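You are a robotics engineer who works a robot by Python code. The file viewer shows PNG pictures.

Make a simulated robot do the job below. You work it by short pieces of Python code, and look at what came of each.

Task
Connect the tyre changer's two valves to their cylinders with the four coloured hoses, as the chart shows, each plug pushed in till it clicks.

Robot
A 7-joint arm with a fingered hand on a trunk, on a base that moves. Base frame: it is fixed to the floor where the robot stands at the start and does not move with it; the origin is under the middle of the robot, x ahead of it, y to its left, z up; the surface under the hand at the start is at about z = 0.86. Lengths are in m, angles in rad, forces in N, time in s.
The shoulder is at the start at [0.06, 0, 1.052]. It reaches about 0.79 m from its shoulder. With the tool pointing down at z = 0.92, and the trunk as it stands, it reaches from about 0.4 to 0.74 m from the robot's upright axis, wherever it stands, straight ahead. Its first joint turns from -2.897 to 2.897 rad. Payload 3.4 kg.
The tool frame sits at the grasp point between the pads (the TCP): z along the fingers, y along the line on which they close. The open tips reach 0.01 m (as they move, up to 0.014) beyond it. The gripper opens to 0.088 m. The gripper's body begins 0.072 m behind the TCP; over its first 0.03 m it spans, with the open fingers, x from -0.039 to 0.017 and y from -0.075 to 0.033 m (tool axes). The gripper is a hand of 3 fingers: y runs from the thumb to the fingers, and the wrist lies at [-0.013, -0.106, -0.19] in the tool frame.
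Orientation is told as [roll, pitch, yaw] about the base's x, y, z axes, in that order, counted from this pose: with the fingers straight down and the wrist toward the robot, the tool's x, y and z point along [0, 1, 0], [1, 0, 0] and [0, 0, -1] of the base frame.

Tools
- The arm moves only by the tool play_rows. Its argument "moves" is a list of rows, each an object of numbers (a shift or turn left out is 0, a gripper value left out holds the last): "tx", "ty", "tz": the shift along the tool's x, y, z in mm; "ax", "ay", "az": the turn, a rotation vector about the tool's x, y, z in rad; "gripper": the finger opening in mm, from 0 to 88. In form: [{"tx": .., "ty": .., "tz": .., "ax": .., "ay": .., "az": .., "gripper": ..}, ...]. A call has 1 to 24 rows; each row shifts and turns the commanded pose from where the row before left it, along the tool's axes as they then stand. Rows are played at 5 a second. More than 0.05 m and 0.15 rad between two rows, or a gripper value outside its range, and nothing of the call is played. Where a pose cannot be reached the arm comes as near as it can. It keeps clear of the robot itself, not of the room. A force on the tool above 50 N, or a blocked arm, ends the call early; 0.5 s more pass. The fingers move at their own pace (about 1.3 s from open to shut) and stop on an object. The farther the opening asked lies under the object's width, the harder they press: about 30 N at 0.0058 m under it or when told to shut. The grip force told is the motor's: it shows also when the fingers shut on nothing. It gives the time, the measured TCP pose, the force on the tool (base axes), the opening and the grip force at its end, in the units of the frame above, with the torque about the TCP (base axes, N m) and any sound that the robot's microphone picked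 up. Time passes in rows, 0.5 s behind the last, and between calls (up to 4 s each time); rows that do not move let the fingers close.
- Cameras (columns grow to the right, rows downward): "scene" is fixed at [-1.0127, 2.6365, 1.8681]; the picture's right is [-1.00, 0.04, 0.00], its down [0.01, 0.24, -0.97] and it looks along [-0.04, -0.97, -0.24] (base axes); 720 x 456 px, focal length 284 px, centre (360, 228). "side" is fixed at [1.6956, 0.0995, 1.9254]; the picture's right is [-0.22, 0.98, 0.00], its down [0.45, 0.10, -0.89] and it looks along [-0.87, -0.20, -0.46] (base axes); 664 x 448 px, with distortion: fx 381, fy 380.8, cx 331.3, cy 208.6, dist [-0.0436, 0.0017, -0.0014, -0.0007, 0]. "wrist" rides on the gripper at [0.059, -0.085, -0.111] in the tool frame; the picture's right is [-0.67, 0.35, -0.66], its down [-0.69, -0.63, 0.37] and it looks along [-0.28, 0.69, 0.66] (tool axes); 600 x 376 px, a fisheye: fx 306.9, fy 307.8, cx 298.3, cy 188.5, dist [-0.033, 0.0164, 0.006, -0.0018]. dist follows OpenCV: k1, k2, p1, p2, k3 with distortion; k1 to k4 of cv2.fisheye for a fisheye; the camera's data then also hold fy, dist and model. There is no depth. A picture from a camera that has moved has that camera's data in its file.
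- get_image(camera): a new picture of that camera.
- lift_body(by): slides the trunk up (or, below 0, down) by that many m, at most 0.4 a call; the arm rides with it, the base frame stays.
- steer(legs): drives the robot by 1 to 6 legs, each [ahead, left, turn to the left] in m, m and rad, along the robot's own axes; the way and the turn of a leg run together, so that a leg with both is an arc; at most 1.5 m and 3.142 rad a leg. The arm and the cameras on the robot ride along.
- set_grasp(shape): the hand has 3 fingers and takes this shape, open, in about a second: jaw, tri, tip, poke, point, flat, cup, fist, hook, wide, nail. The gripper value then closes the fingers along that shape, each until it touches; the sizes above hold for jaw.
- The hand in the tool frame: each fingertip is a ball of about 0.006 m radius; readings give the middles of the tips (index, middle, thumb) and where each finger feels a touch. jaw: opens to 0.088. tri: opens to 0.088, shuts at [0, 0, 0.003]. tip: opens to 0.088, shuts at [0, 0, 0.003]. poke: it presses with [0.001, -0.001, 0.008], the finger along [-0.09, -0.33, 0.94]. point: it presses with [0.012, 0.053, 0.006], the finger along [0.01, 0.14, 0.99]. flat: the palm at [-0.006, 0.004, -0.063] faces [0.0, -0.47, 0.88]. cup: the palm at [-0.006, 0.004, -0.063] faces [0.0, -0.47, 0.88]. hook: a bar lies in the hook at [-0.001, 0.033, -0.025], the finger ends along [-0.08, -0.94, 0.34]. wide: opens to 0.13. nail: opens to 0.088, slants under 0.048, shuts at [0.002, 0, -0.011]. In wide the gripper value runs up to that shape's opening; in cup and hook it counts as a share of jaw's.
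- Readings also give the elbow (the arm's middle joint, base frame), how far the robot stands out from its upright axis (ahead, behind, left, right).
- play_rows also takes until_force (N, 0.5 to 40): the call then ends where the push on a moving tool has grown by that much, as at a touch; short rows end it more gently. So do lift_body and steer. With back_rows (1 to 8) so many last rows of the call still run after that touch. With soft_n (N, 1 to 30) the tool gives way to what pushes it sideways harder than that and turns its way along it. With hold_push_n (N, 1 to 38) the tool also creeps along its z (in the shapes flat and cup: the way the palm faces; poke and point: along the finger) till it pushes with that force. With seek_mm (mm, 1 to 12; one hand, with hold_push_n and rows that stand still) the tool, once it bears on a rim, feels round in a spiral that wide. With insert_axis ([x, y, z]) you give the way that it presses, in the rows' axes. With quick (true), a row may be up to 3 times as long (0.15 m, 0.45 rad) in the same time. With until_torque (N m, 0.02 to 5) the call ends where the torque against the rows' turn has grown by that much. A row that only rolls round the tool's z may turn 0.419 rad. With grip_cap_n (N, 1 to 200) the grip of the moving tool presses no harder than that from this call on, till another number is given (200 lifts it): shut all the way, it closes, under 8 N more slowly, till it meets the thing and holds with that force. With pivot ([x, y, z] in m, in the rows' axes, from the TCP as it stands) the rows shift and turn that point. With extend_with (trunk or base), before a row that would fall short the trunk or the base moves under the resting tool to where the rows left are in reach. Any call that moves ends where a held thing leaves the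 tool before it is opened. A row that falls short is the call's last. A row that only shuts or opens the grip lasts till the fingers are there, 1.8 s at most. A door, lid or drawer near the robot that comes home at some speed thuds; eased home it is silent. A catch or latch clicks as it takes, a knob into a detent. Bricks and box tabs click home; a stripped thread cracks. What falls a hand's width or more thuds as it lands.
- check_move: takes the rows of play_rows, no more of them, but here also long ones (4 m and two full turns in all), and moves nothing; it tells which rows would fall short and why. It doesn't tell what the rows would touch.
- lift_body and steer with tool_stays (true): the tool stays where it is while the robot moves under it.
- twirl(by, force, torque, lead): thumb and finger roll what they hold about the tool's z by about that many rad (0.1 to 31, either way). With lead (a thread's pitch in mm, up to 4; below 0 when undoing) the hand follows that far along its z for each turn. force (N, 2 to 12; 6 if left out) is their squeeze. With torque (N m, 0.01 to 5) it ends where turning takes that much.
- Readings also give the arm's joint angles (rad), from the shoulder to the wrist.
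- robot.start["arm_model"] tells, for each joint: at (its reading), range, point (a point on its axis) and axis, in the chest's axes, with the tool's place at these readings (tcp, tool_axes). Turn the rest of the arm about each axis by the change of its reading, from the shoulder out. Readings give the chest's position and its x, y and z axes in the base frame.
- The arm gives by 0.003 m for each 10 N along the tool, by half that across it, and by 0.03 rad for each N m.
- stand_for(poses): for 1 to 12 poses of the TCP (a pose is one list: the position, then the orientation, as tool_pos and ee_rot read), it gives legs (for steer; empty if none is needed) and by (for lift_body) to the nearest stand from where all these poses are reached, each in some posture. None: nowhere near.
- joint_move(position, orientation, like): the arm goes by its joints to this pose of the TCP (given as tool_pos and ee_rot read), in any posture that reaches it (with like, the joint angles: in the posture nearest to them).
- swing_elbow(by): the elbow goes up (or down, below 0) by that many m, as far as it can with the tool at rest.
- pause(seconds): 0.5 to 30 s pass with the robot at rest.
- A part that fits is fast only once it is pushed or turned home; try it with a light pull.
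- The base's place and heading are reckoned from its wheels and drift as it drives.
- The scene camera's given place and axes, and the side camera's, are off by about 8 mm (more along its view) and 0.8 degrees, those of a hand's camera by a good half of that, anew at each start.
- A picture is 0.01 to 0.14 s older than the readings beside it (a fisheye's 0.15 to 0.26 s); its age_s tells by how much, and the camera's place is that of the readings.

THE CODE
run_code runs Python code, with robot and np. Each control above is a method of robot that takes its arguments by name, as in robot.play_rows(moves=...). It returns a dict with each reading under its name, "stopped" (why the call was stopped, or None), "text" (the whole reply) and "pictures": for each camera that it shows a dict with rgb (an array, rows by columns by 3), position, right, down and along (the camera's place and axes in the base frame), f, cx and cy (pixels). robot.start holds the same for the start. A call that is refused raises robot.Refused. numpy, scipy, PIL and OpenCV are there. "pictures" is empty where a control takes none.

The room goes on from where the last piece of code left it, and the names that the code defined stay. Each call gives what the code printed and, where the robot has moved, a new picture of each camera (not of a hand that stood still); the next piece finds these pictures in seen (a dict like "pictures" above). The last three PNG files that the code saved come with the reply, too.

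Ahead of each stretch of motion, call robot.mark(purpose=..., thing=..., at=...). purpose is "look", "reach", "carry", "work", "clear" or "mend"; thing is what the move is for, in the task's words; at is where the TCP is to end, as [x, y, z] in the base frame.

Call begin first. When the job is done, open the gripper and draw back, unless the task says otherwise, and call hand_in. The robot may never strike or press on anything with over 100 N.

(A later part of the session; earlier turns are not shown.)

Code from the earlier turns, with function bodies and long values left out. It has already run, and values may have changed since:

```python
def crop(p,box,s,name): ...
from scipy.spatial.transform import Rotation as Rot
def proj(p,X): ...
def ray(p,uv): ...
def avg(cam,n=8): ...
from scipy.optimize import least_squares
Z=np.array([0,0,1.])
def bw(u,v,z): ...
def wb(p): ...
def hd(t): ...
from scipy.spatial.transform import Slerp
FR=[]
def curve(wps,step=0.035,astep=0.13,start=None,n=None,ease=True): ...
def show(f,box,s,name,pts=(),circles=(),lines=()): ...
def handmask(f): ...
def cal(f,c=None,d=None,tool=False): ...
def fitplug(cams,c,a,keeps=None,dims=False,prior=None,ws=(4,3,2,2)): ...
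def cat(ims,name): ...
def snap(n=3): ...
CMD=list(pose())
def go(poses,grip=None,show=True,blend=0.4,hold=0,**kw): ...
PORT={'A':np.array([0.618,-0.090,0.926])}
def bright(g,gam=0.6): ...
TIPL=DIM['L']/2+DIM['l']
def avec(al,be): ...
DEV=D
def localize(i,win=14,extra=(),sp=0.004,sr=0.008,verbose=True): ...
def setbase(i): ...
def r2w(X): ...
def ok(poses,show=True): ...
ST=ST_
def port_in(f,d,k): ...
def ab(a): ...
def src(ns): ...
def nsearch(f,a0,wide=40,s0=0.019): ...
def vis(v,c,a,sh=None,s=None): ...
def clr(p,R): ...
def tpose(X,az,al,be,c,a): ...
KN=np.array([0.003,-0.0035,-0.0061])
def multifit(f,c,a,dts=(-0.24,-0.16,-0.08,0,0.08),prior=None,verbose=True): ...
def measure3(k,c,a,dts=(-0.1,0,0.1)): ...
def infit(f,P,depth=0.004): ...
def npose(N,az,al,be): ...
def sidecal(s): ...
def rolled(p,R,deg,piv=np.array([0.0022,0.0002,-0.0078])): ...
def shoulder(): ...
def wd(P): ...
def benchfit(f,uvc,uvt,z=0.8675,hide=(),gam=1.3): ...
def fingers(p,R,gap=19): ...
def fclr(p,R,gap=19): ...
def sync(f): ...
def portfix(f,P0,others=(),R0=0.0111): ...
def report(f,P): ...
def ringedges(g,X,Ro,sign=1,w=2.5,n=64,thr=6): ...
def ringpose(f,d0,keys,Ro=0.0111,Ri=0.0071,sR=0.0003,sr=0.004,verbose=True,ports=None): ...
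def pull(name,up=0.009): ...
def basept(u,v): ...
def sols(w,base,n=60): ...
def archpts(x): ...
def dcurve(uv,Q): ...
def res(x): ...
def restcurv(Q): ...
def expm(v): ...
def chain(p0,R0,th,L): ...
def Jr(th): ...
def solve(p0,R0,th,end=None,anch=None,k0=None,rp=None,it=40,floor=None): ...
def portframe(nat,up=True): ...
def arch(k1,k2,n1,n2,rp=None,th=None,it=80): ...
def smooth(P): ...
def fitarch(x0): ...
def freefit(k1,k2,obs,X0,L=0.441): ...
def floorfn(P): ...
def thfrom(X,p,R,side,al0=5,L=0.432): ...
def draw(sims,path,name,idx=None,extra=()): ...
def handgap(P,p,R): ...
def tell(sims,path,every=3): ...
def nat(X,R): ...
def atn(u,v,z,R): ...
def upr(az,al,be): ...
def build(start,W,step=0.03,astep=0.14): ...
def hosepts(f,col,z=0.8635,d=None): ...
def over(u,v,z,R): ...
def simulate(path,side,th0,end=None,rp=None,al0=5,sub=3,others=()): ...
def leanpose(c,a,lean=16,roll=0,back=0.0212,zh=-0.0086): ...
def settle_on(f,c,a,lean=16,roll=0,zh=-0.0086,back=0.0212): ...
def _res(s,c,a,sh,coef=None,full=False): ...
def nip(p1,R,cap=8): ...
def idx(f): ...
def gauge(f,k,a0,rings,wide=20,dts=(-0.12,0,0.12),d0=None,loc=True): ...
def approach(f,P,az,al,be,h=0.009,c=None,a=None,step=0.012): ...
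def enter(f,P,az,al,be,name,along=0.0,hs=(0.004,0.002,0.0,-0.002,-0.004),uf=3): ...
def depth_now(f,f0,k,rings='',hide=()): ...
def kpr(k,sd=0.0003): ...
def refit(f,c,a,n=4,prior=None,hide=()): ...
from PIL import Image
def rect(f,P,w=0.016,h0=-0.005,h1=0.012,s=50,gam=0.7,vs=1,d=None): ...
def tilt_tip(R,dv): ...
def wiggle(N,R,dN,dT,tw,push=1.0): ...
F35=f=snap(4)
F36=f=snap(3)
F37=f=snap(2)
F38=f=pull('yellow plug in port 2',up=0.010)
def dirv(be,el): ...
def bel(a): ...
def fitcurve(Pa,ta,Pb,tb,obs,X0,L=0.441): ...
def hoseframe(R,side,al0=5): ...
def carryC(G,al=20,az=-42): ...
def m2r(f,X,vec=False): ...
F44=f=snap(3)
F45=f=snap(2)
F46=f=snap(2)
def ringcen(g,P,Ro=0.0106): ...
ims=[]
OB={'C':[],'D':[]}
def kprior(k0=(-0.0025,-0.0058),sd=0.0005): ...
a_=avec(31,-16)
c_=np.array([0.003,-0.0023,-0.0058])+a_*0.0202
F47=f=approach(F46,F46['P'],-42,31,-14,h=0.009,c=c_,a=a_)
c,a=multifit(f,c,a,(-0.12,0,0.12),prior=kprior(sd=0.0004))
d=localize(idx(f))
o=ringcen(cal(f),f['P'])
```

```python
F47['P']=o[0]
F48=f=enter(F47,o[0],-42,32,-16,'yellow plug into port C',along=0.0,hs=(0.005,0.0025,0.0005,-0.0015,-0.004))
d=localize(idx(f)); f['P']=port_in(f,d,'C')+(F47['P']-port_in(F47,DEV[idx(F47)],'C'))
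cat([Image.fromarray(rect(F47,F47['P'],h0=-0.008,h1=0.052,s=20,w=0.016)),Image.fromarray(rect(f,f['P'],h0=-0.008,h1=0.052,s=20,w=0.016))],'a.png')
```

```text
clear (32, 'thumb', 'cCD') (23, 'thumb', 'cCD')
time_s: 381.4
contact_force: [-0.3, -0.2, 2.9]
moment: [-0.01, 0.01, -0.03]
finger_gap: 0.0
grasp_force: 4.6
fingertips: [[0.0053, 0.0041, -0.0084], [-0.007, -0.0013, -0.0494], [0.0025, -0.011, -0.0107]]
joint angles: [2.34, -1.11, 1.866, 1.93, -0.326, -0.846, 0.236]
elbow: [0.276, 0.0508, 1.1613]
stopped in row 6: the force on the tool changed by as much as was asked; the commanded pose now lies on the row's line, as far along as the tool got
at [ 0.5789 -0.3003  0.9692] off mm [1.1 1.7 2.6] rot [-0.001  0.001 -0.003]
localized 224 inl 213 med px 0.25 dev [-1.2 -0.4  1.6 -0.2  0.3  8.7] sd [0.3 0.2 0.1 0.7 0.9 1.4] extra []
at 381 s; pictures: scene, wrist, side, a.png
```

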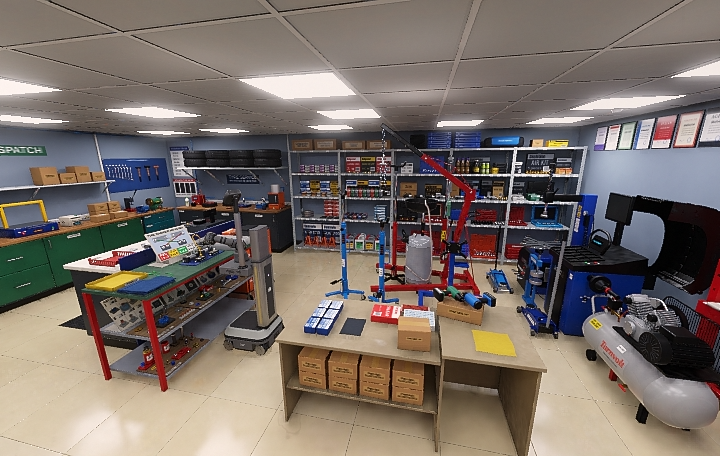

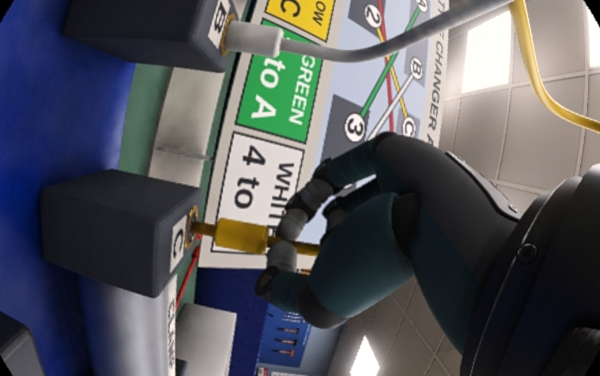

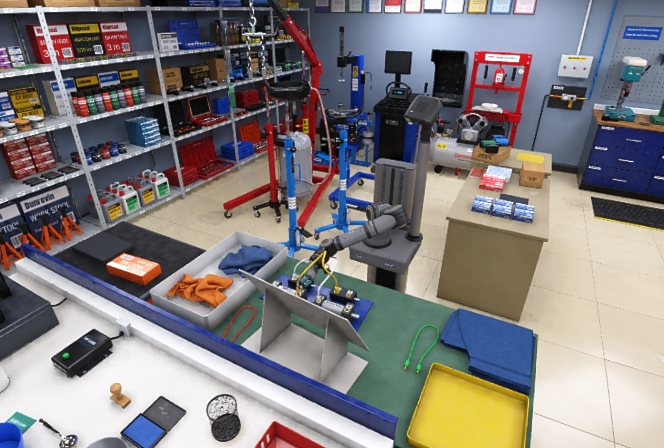

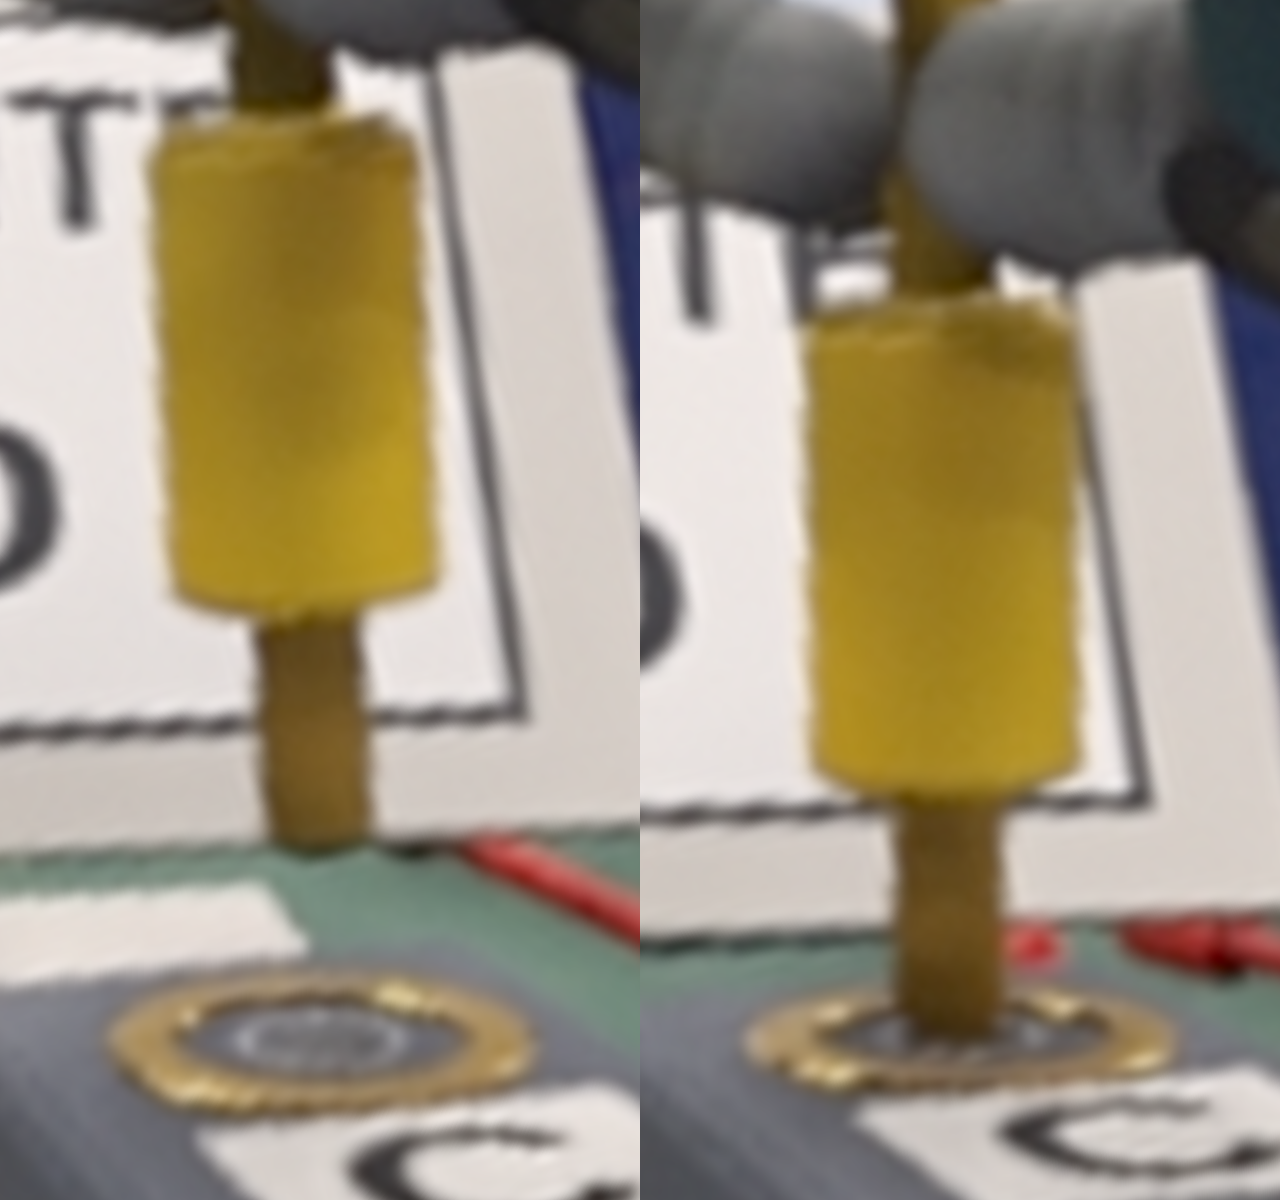

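```python
f=F48; los=(f['P']-cal(f)['position'])*[1,1,0]; los/=np.linalg.norm(los); acr=np.cross(Z,los); f['los']=los
def nudge(steps,los,uf=3,**kw):
    p,R=CMD; acr=np.cross(Z,los)
    PP=[(p+los*x*1e-3+acr*y*1e-3+Z*z*1e-3,R) for x,y,z in steps]
    return go(PP,until_force=uf,**kw)
r=go([(CMD[0]+los*x*1e-3+acr*y*1e-3+Z*z*1e-3,CMD[1]) for x,y,z in ((-0.8,-0.3,2.8),(-2.2,-0.7,3.8))],blend=0,show=False)
r=nudge([(0,0,-1.5),(0,0,-3),(0,0,-4.5),(0,0,-6),(0,0,-7.5)],los)
F49=f=snap(2); d=localize(idx(f)); f['P']=port_in(f,d,'C')+(F47['P']-port_in(F47,DEV[idx(F47)],'C'))
cat([Image.fromarray(rect(F48,F48['P'],h0=-0.008,h1=0.052,s=20,w=0.016)),Image.fromarray(rect(f,f['P'],h0=-0.008,h1=0.052,s=20,w=0.016))],'a.png')
```

```text
at [ 0.5776 -0.3004  0.9741] off mm [ 1.  -0.8  1. ] rot [ 0.001 -0.001 -0.   ]
time_s: 383.6
contact_force: [-0.7, -0.2, 2.6]
moment: [-0.02, 0.03, 0.02]
finger_gap: 0.0
grasp_force: 5.6
fingertips: [[0.0049, 0.0046, -0.009], [-0.007, -0.0013, -0.0494], [0.0025, -0.011, -0.0107]]
joint angles: [2.339, -1.115, 1.869, 1.941, -0.314, -0.855, 0.229]
elbow: [0.2716, 0.0529, 1.1615]
at [ 0.5759 -0.3004  0.9679] off mm [-0.7 -0.8  2.3] rot [ 0.    -0.001  0.001]
localized 235 inl 223 med px 0.27 dev [-0.3  0.7  1.2 -0.8  1.5  7.9] sd [0.3 0.2 0.1 0.7 0.9 1.3] extra []
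at 384 s; pictures: scene, wrist, side, a.png
```

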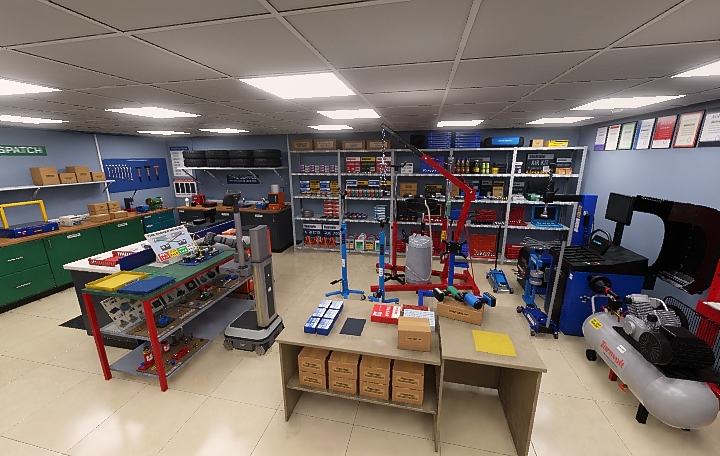

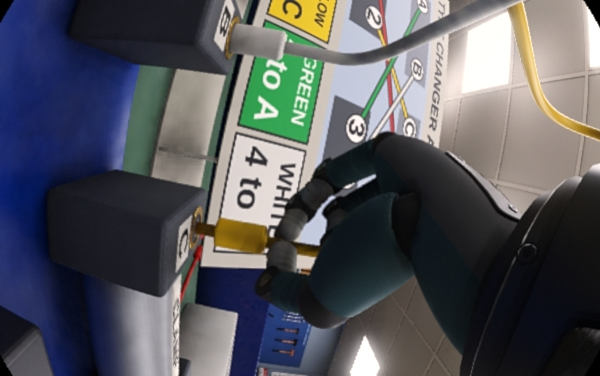

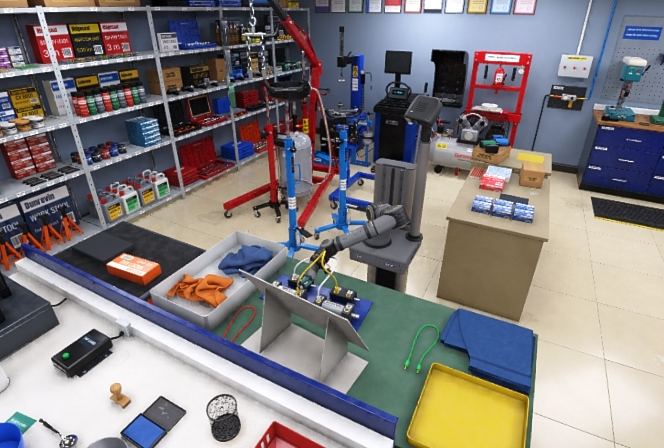

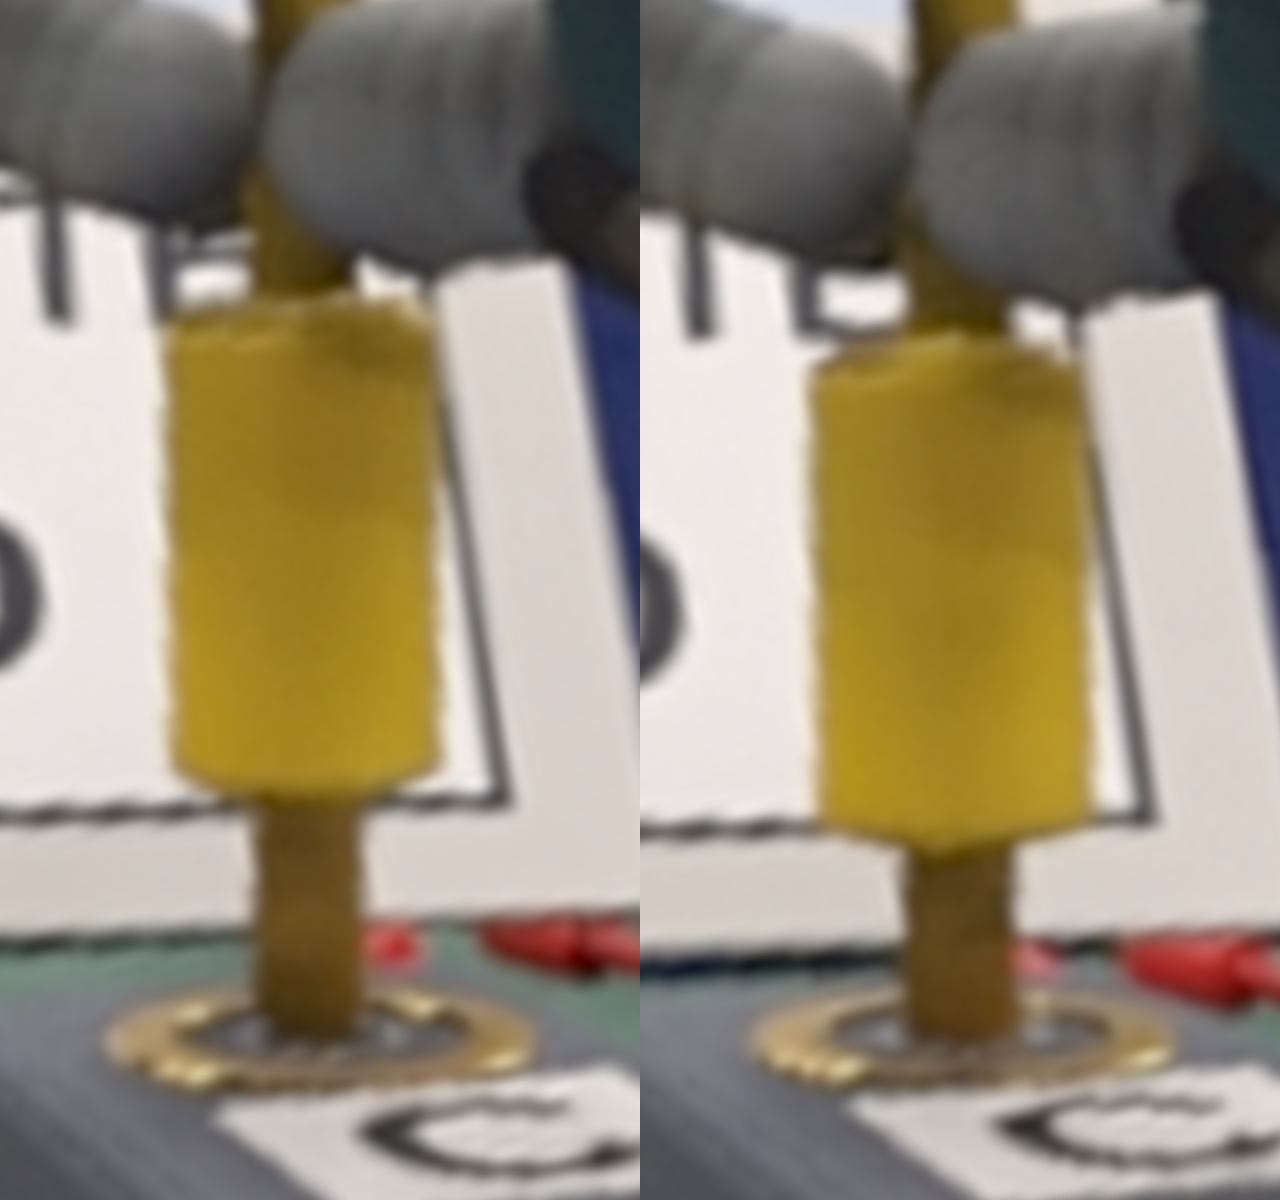

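```python
p,R=CMD; N0=p+R@KN; R1=upr(-42,25,-12); sl=Slerp([0,1],Rot.from_matrix([R,R1]))
PP=[]
for t,z in ((0.35,1.5),(0.75,4),(1,6.5),(1,9),(1,11.5),(1,14)):
    Rn=sl(t).as_matrix(); PP.append((N0-Z*z*1e-3+los*0.0003-Rn@KN,Rn))
print(clr(*PP[-1]),ok(PP))
r=go(PP,until_force=15,hold=1,grip=0,grip_cap_n=8)
F50=f=snap(2); d=localize(idx(f)); f['P']=port_in(f,d,'C')+(F47['P']-port_in(F47,DEV[idx(F47)],'C'))
cat([Image.fromarray(rect(F49,F49['P'],h0=-0.008,h1=0.052,s=14,w=0.018)),Image.fromarray(rect(f,f['P'],h0=-0.008,h1=0.052,s=14,w=0.018))],'a.png')
```

```text
(17, 'thumb', 'cCD') True
time_s: 385.7
contact_force: [-0.5, 0.0, 10.5]
moment: [0.07, 0.04, -0.04]
finger_gap: 0.0
grasp_force: 8.5
fingertips: [[0.0049, 0.0046, -0.009], [-0.007, -0.0013, -0.0494], [0.0019, -0.0087, -0.0109]]
touch: [-, -, [0.0062, -0.0076, -0.0045]]
joint angles: [2.346, -1.175, 1.906, 1.948, -0.197, -0.913, 0.042]
elbow: [0.2789, 0.0532, 1.1445]
heard: snap
at [ 0.5773 -0.3002  0.9576] off mm [ 0.2 -0.7  5.5] rot [ 0.002 -0.005  0.001]
localized 292 inl 273 med px 0.29 dev [-1.4  1.4 -0.5 -1.2  3.7  6.9] sd [0.3 0.2 0.1 0.7 0.9 1.2] extra []
at 386 s; pictures: scene, wrist, side, a.png
```

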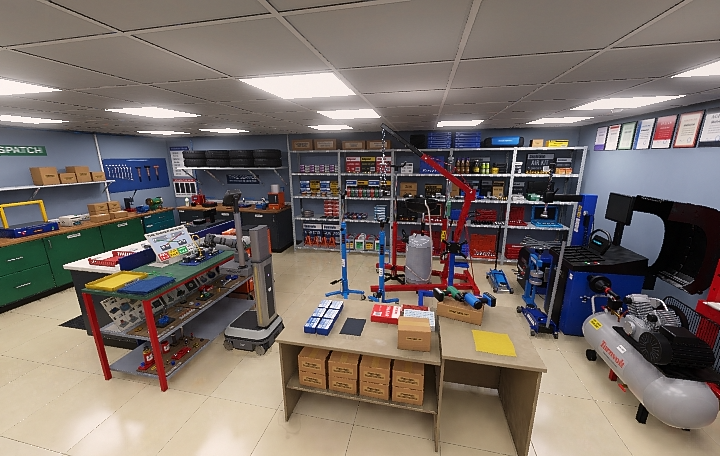

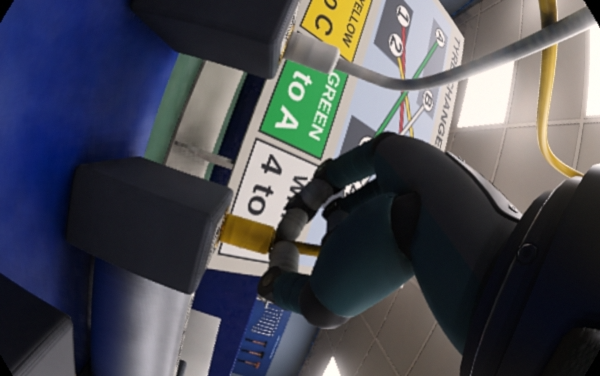

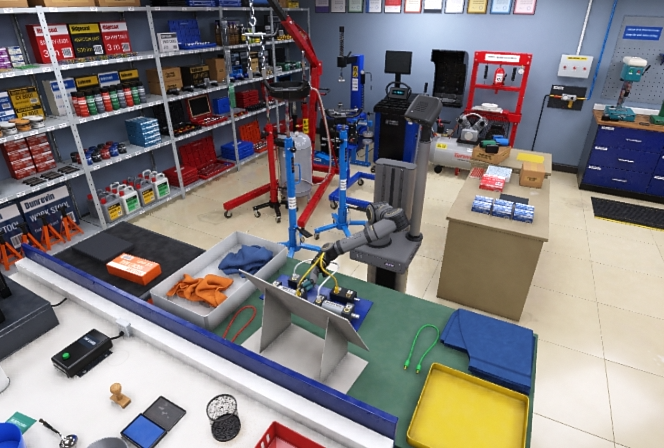

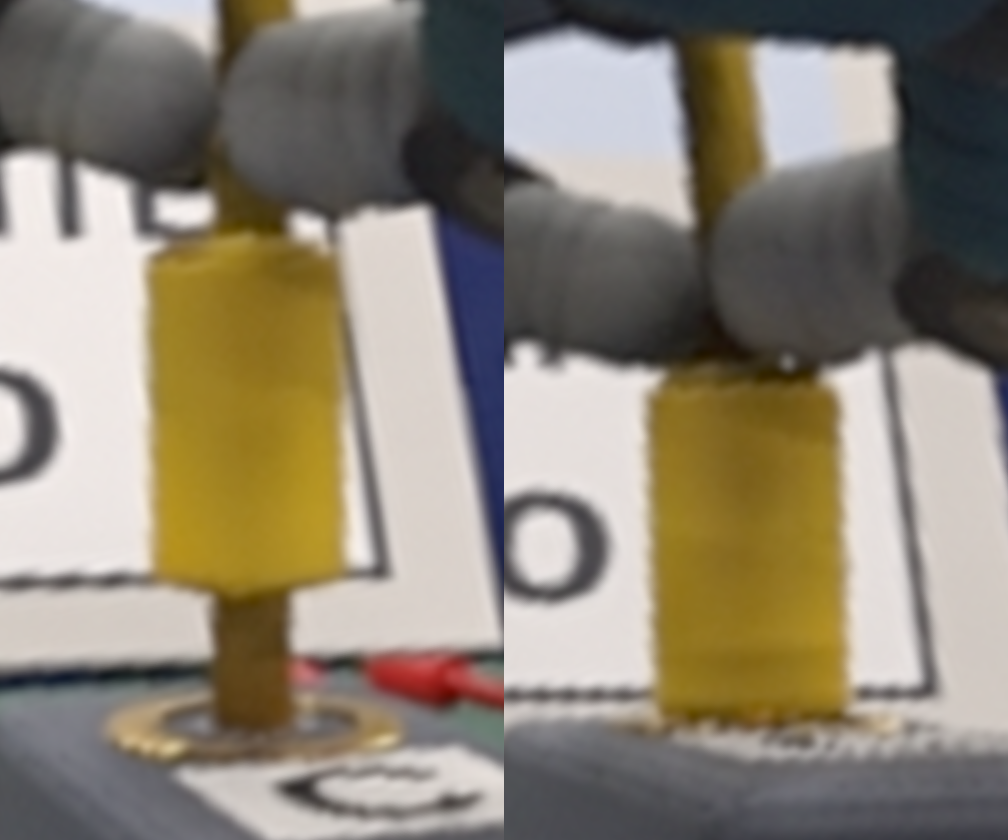

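```python
F51=f=pull('yellow plug in port C',up=0.010)
d=localize(idx(f)); f['P']=port_in(f,d,'C')
cat([Image.fromarray(rect(F50,F50['P'],h0=-0.008,h1=0.052,s=12,w=0.018)),Image.fromarray(rect(f,f['P'],h0=-0.008,h1=0.052,s=12,w=0.018))],'a.png')
s=avg('side'); crop(s,(280,210,410,320),9,'b.png')
sc=avg('scene'); crop(sc,(160,205,270,275),12,'c.png')
```

```text
time_s: 387.1
contact_force: [-0.4, 1.3, -6.9]
mean force: [-0.49, 0.94, -5.73]
moment: [-0.01, -0.03, 0.01]
finger_gap: 0.0
grasp_force: 7.7
fingertips: [[0.0037, 0.0053, -0.0084], [-0.007, -0.0013, -0.0494], [0.0013, -0.0097, -0.0111]]
joint angles: [2.344, -1.161, 1.895, 1.951, -0.215, -0.911, 0.047]
elbow: [0.2771, 0.0559, 1.151]
at [ 0.5776 -0.3016  0.9613] off mm [ 0.5 -2.1 -0.8] rot [ 0.    -0.003  0.002]
localized 291 inl 273 med px 0.29 dev [-1.1  1.4  0.  -0.5  2.5  5.7] sd [0.3 0.2 0.1 0.7 0.9 1.2] extra []
at 387 s; pictures: scene, wrist, side, a.png, b.png, c.png
```

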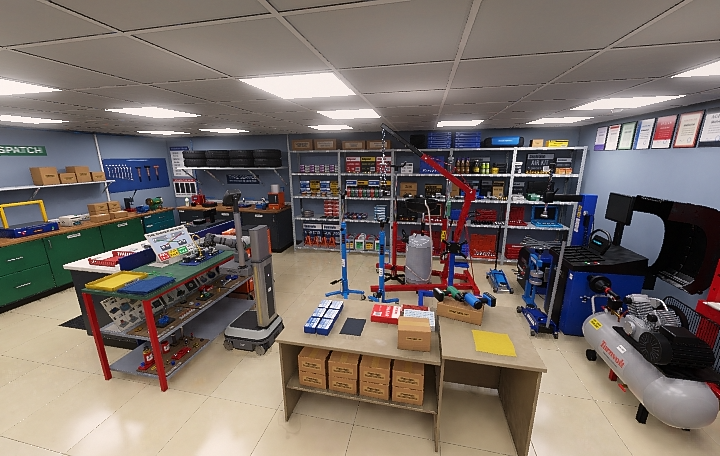

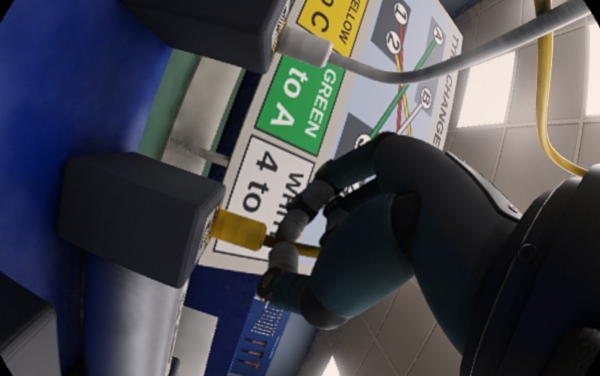

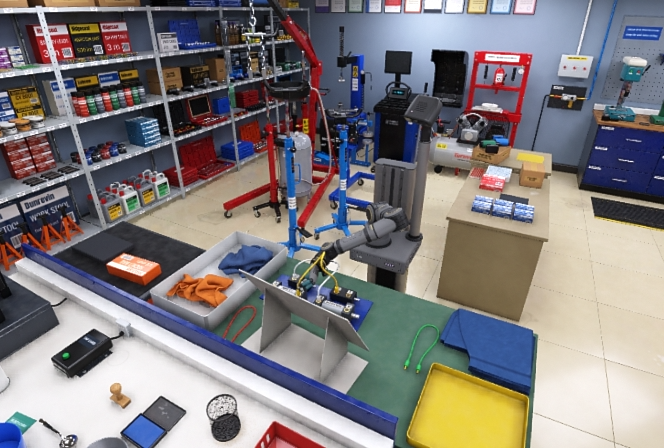

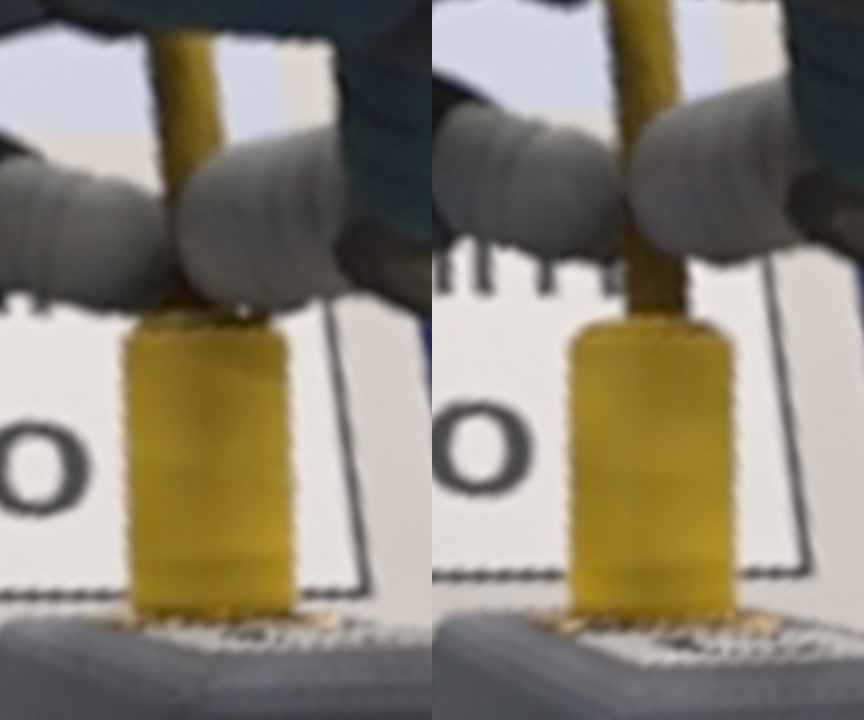

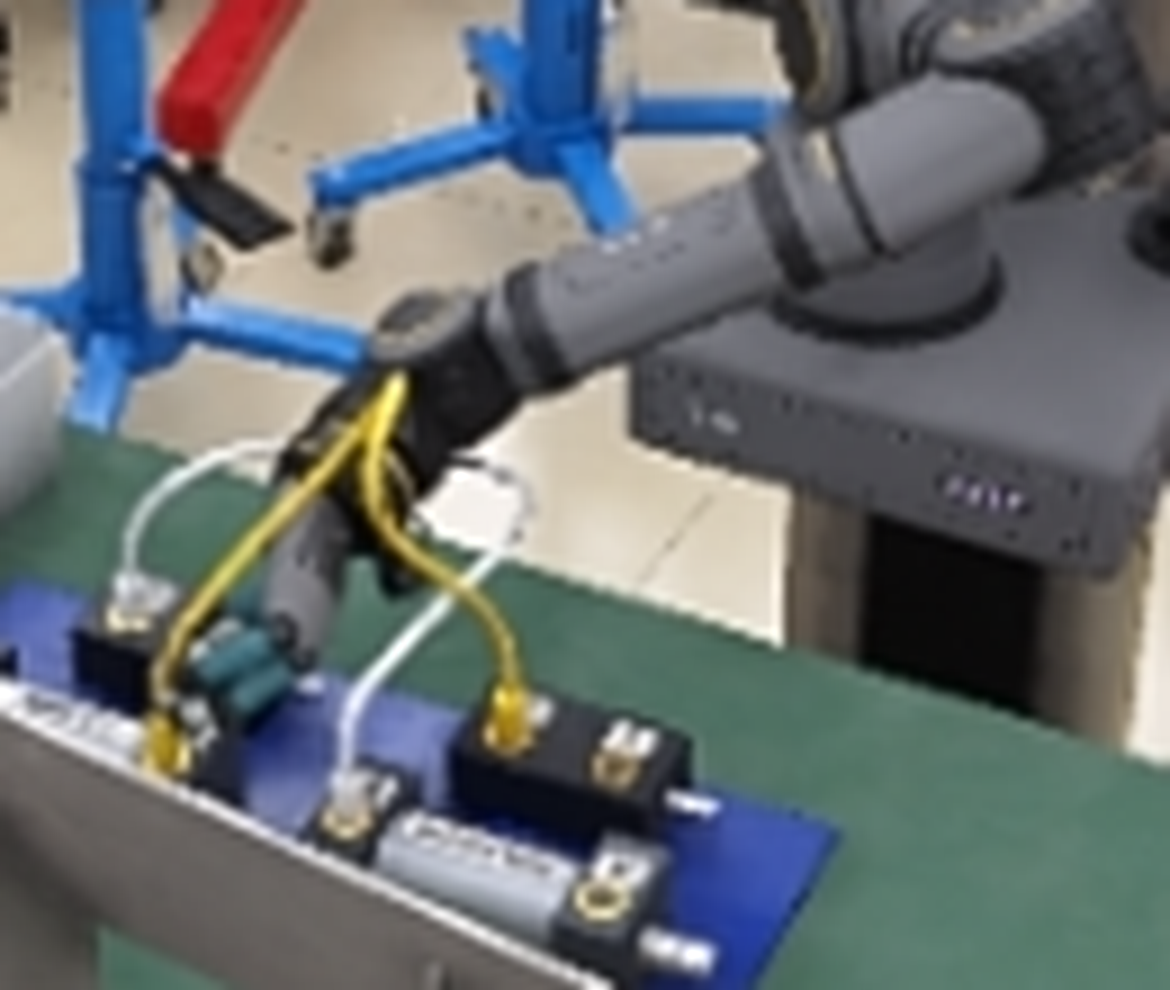

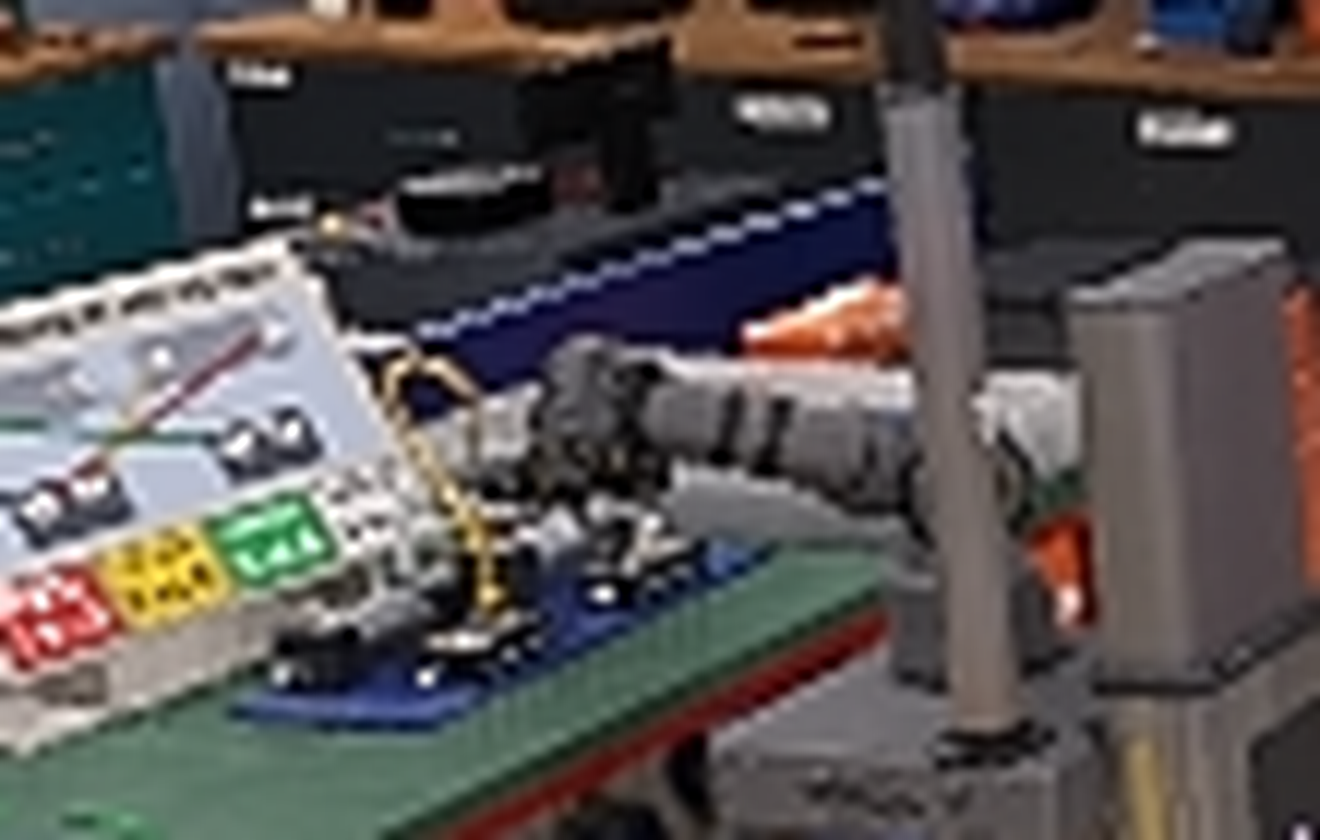

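```python
sync(F51); p,R=CMD; setbase(idx(F51))
P1=[(p-Z*0.004,R),(p-Z*0.004,R)]
W=[(p-Z*0.002-R[:,2]*0.022,R),atn(0.618,-0.158,1.008,upr(-48,22,-8)),atn(0.636,-0.18,1.06,upr(-57,16,-5)),atn(0.632,-0.19,1.14,upr(-58,17,-3))]
PP=curve(W,start=P1[-1],step=0.025,astep=0.1)
print(len(PP),ok(P1+PP),wd(PP),[clr(*w) for w in PP[::3]])
print([np.round(wb(r2w(p_+R_@np.array([0.059,-0.085,-0.111]))),3) for p_,R_ in PP])
robot.mark(purpose='clear',thing='yellow plug in port C',at=[float(x) for x in PP[-1][0]])
r=go(P1+PP,grip=[0,24]+[24]*len(PP))
F52=f=snap(2); s=avg('side'); crop(s,(270,200,410,320),8,'b.png'); sc=avg('scene'); crop(sc,(160,205,270,275),10,'c.png')
```

```text
10 True [371, 364, 371, 379, 391, 404, 411, 418, 424, 427] [(27, 'thumb', 'cCD'), (70, 'cam', 'v34'), (125, 'cam', 'v34'), (167, 'fing', 'chart')]
[array([ 0.48 , -0.1  ,  0.937]), array([ 0.475, -0.097,  0.955]), array([ 0.479, -0.109,  0.972]), array([ 0.485, -0.118,  0.99 ]), array([ 0.496, -0.122,  1.007]), array([ 0.507, -0.123,  1.025]), array([ 0.508, -0.126,  1.05 ]), array([ 0.508, -0.129,  1.075]), array([ 0.505, -0.132,  1.1  ]), array([ 0.503, -0.132,  1.113])]
time_s: 390.7
contact_force: [-0.8, 2.1, -1.6]
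moment: [-0.17, 0.06, 0.1]
finger_gap: 0.0248
grasp_force: 0.0
fingertips: [[0.0015, 0.0175, -0.0103], [-0.0081, -0.0028, -0.0395], [0.0021, -0.0196, -0.0117]]
joint angles: [2.281, -0.737, 1.717, 1.723, -0.834, -0.346, 0.157]
elbow: [0.2192, 0.0303, 1.2456]
heard: pop
at [ 0.5683 -0.3498  1.1436] off mm [-0.7  1.4  2.4] rot [-0.007  0.002 -0.001]
at 395 s; pictures: scene, wrist, side, b.png, c.png
```

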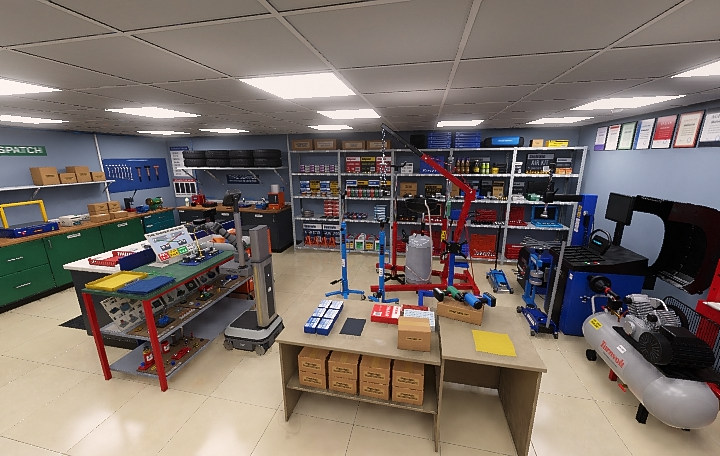

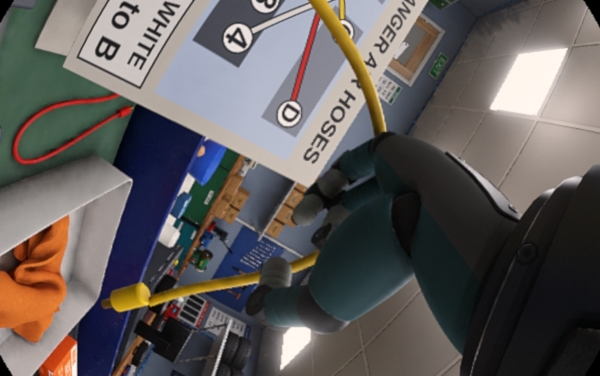

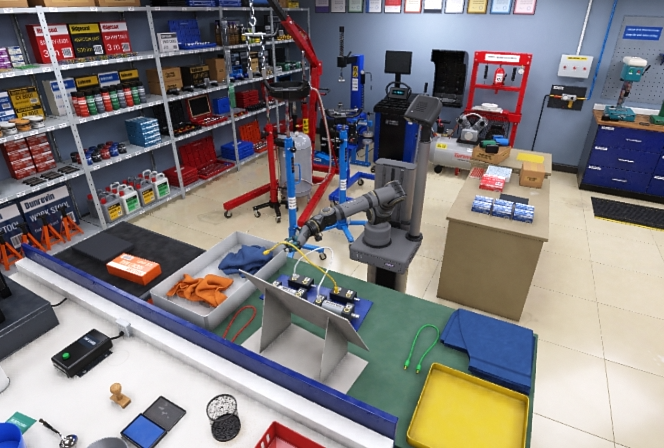

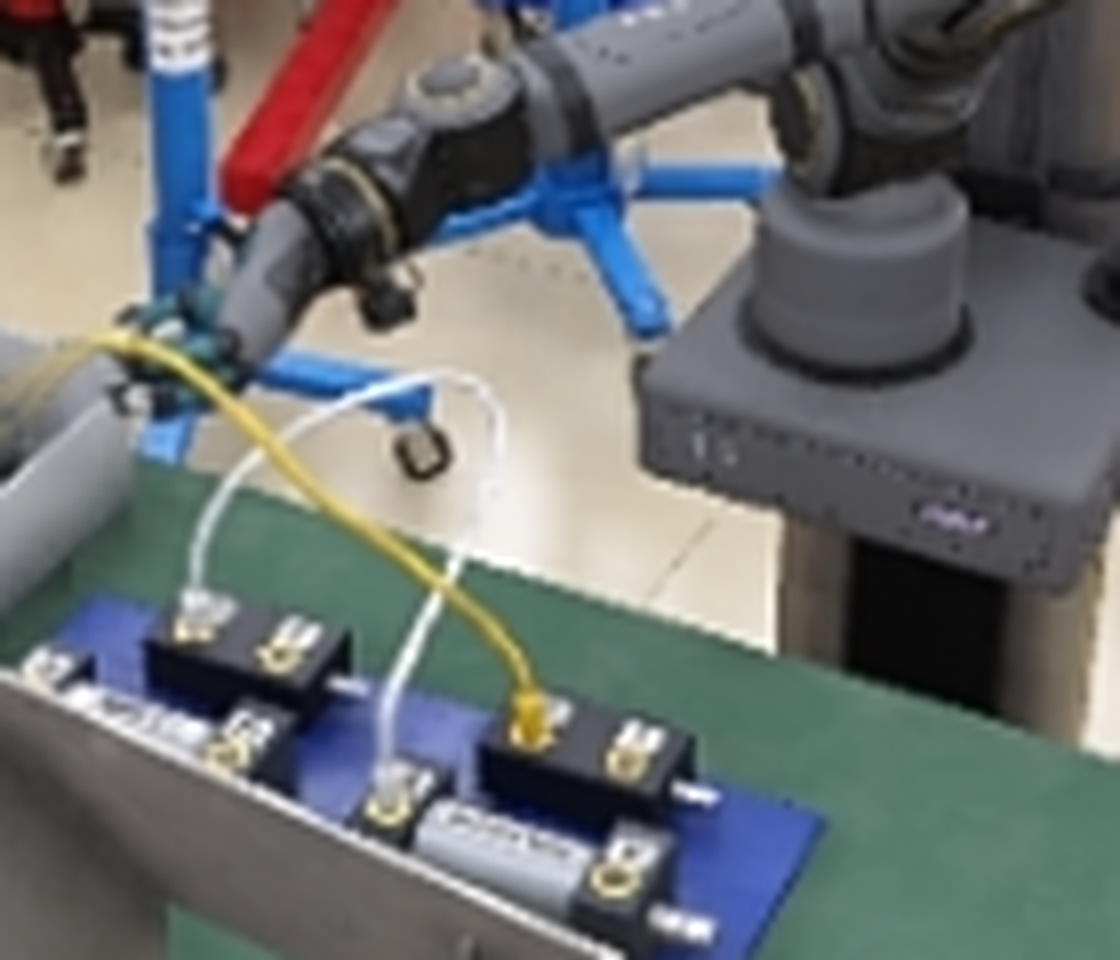

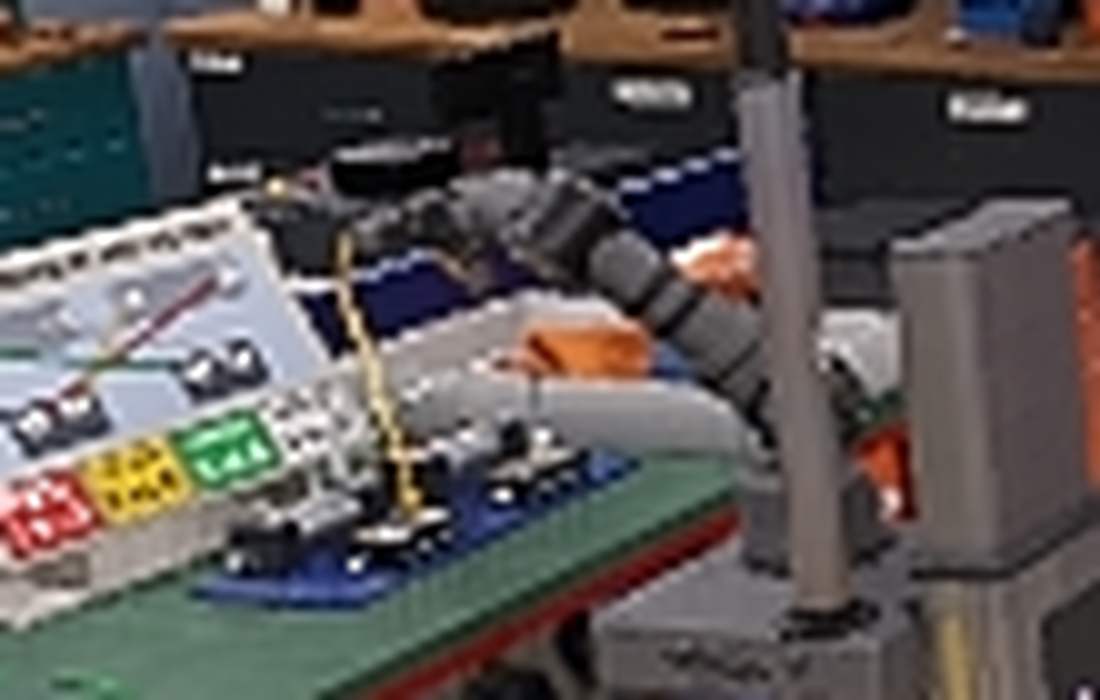

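```python
F53=f=snap(4); s=avg('side'); crop(s,(250,205,370,320),10,'b.png')
g=cal(f,tool=True); print(ST['fingertips'],ST['contact_force'])
show(bright(g,0.6),(90,110,420,350),6,'a.png',pts=list(ST['fingertips'])+[KN])
c=g['position']+ray(g,np.array([129,297.]))*0.18; a=(g['position']+ray(g,np.array([103,304.]))*0.19)-c; a/=np.linalg.norm(a)
c,a,_=fitplug([bright(g,0.8)],c,a,ws=(4,3,2)); print(np.round(c*1e3,1),ab(a),np.round(wb(r2w(f['tp']+f['tR']@c)),3),np.round(wb(f['tR']@a),2))
```

```text
[[0.0015, 0.0175, -0.0103], [-0.0081, -0.0028, -0.0395], [0.0021, -0.0196, -0.0117]] [-0.8, 2.1, -1.6]
fit n [43] rms px 0.34 sd mm/mrad [  0.2   0.3   1.1   8.6 138.7]
[ 31.5 -48.2  80.9] [ 24.7 -50.9] [ 0.634 -0.275  1.088] [-0.59 -0.46 -0.66]
at 399 s; pictures: b.png, a.png
```

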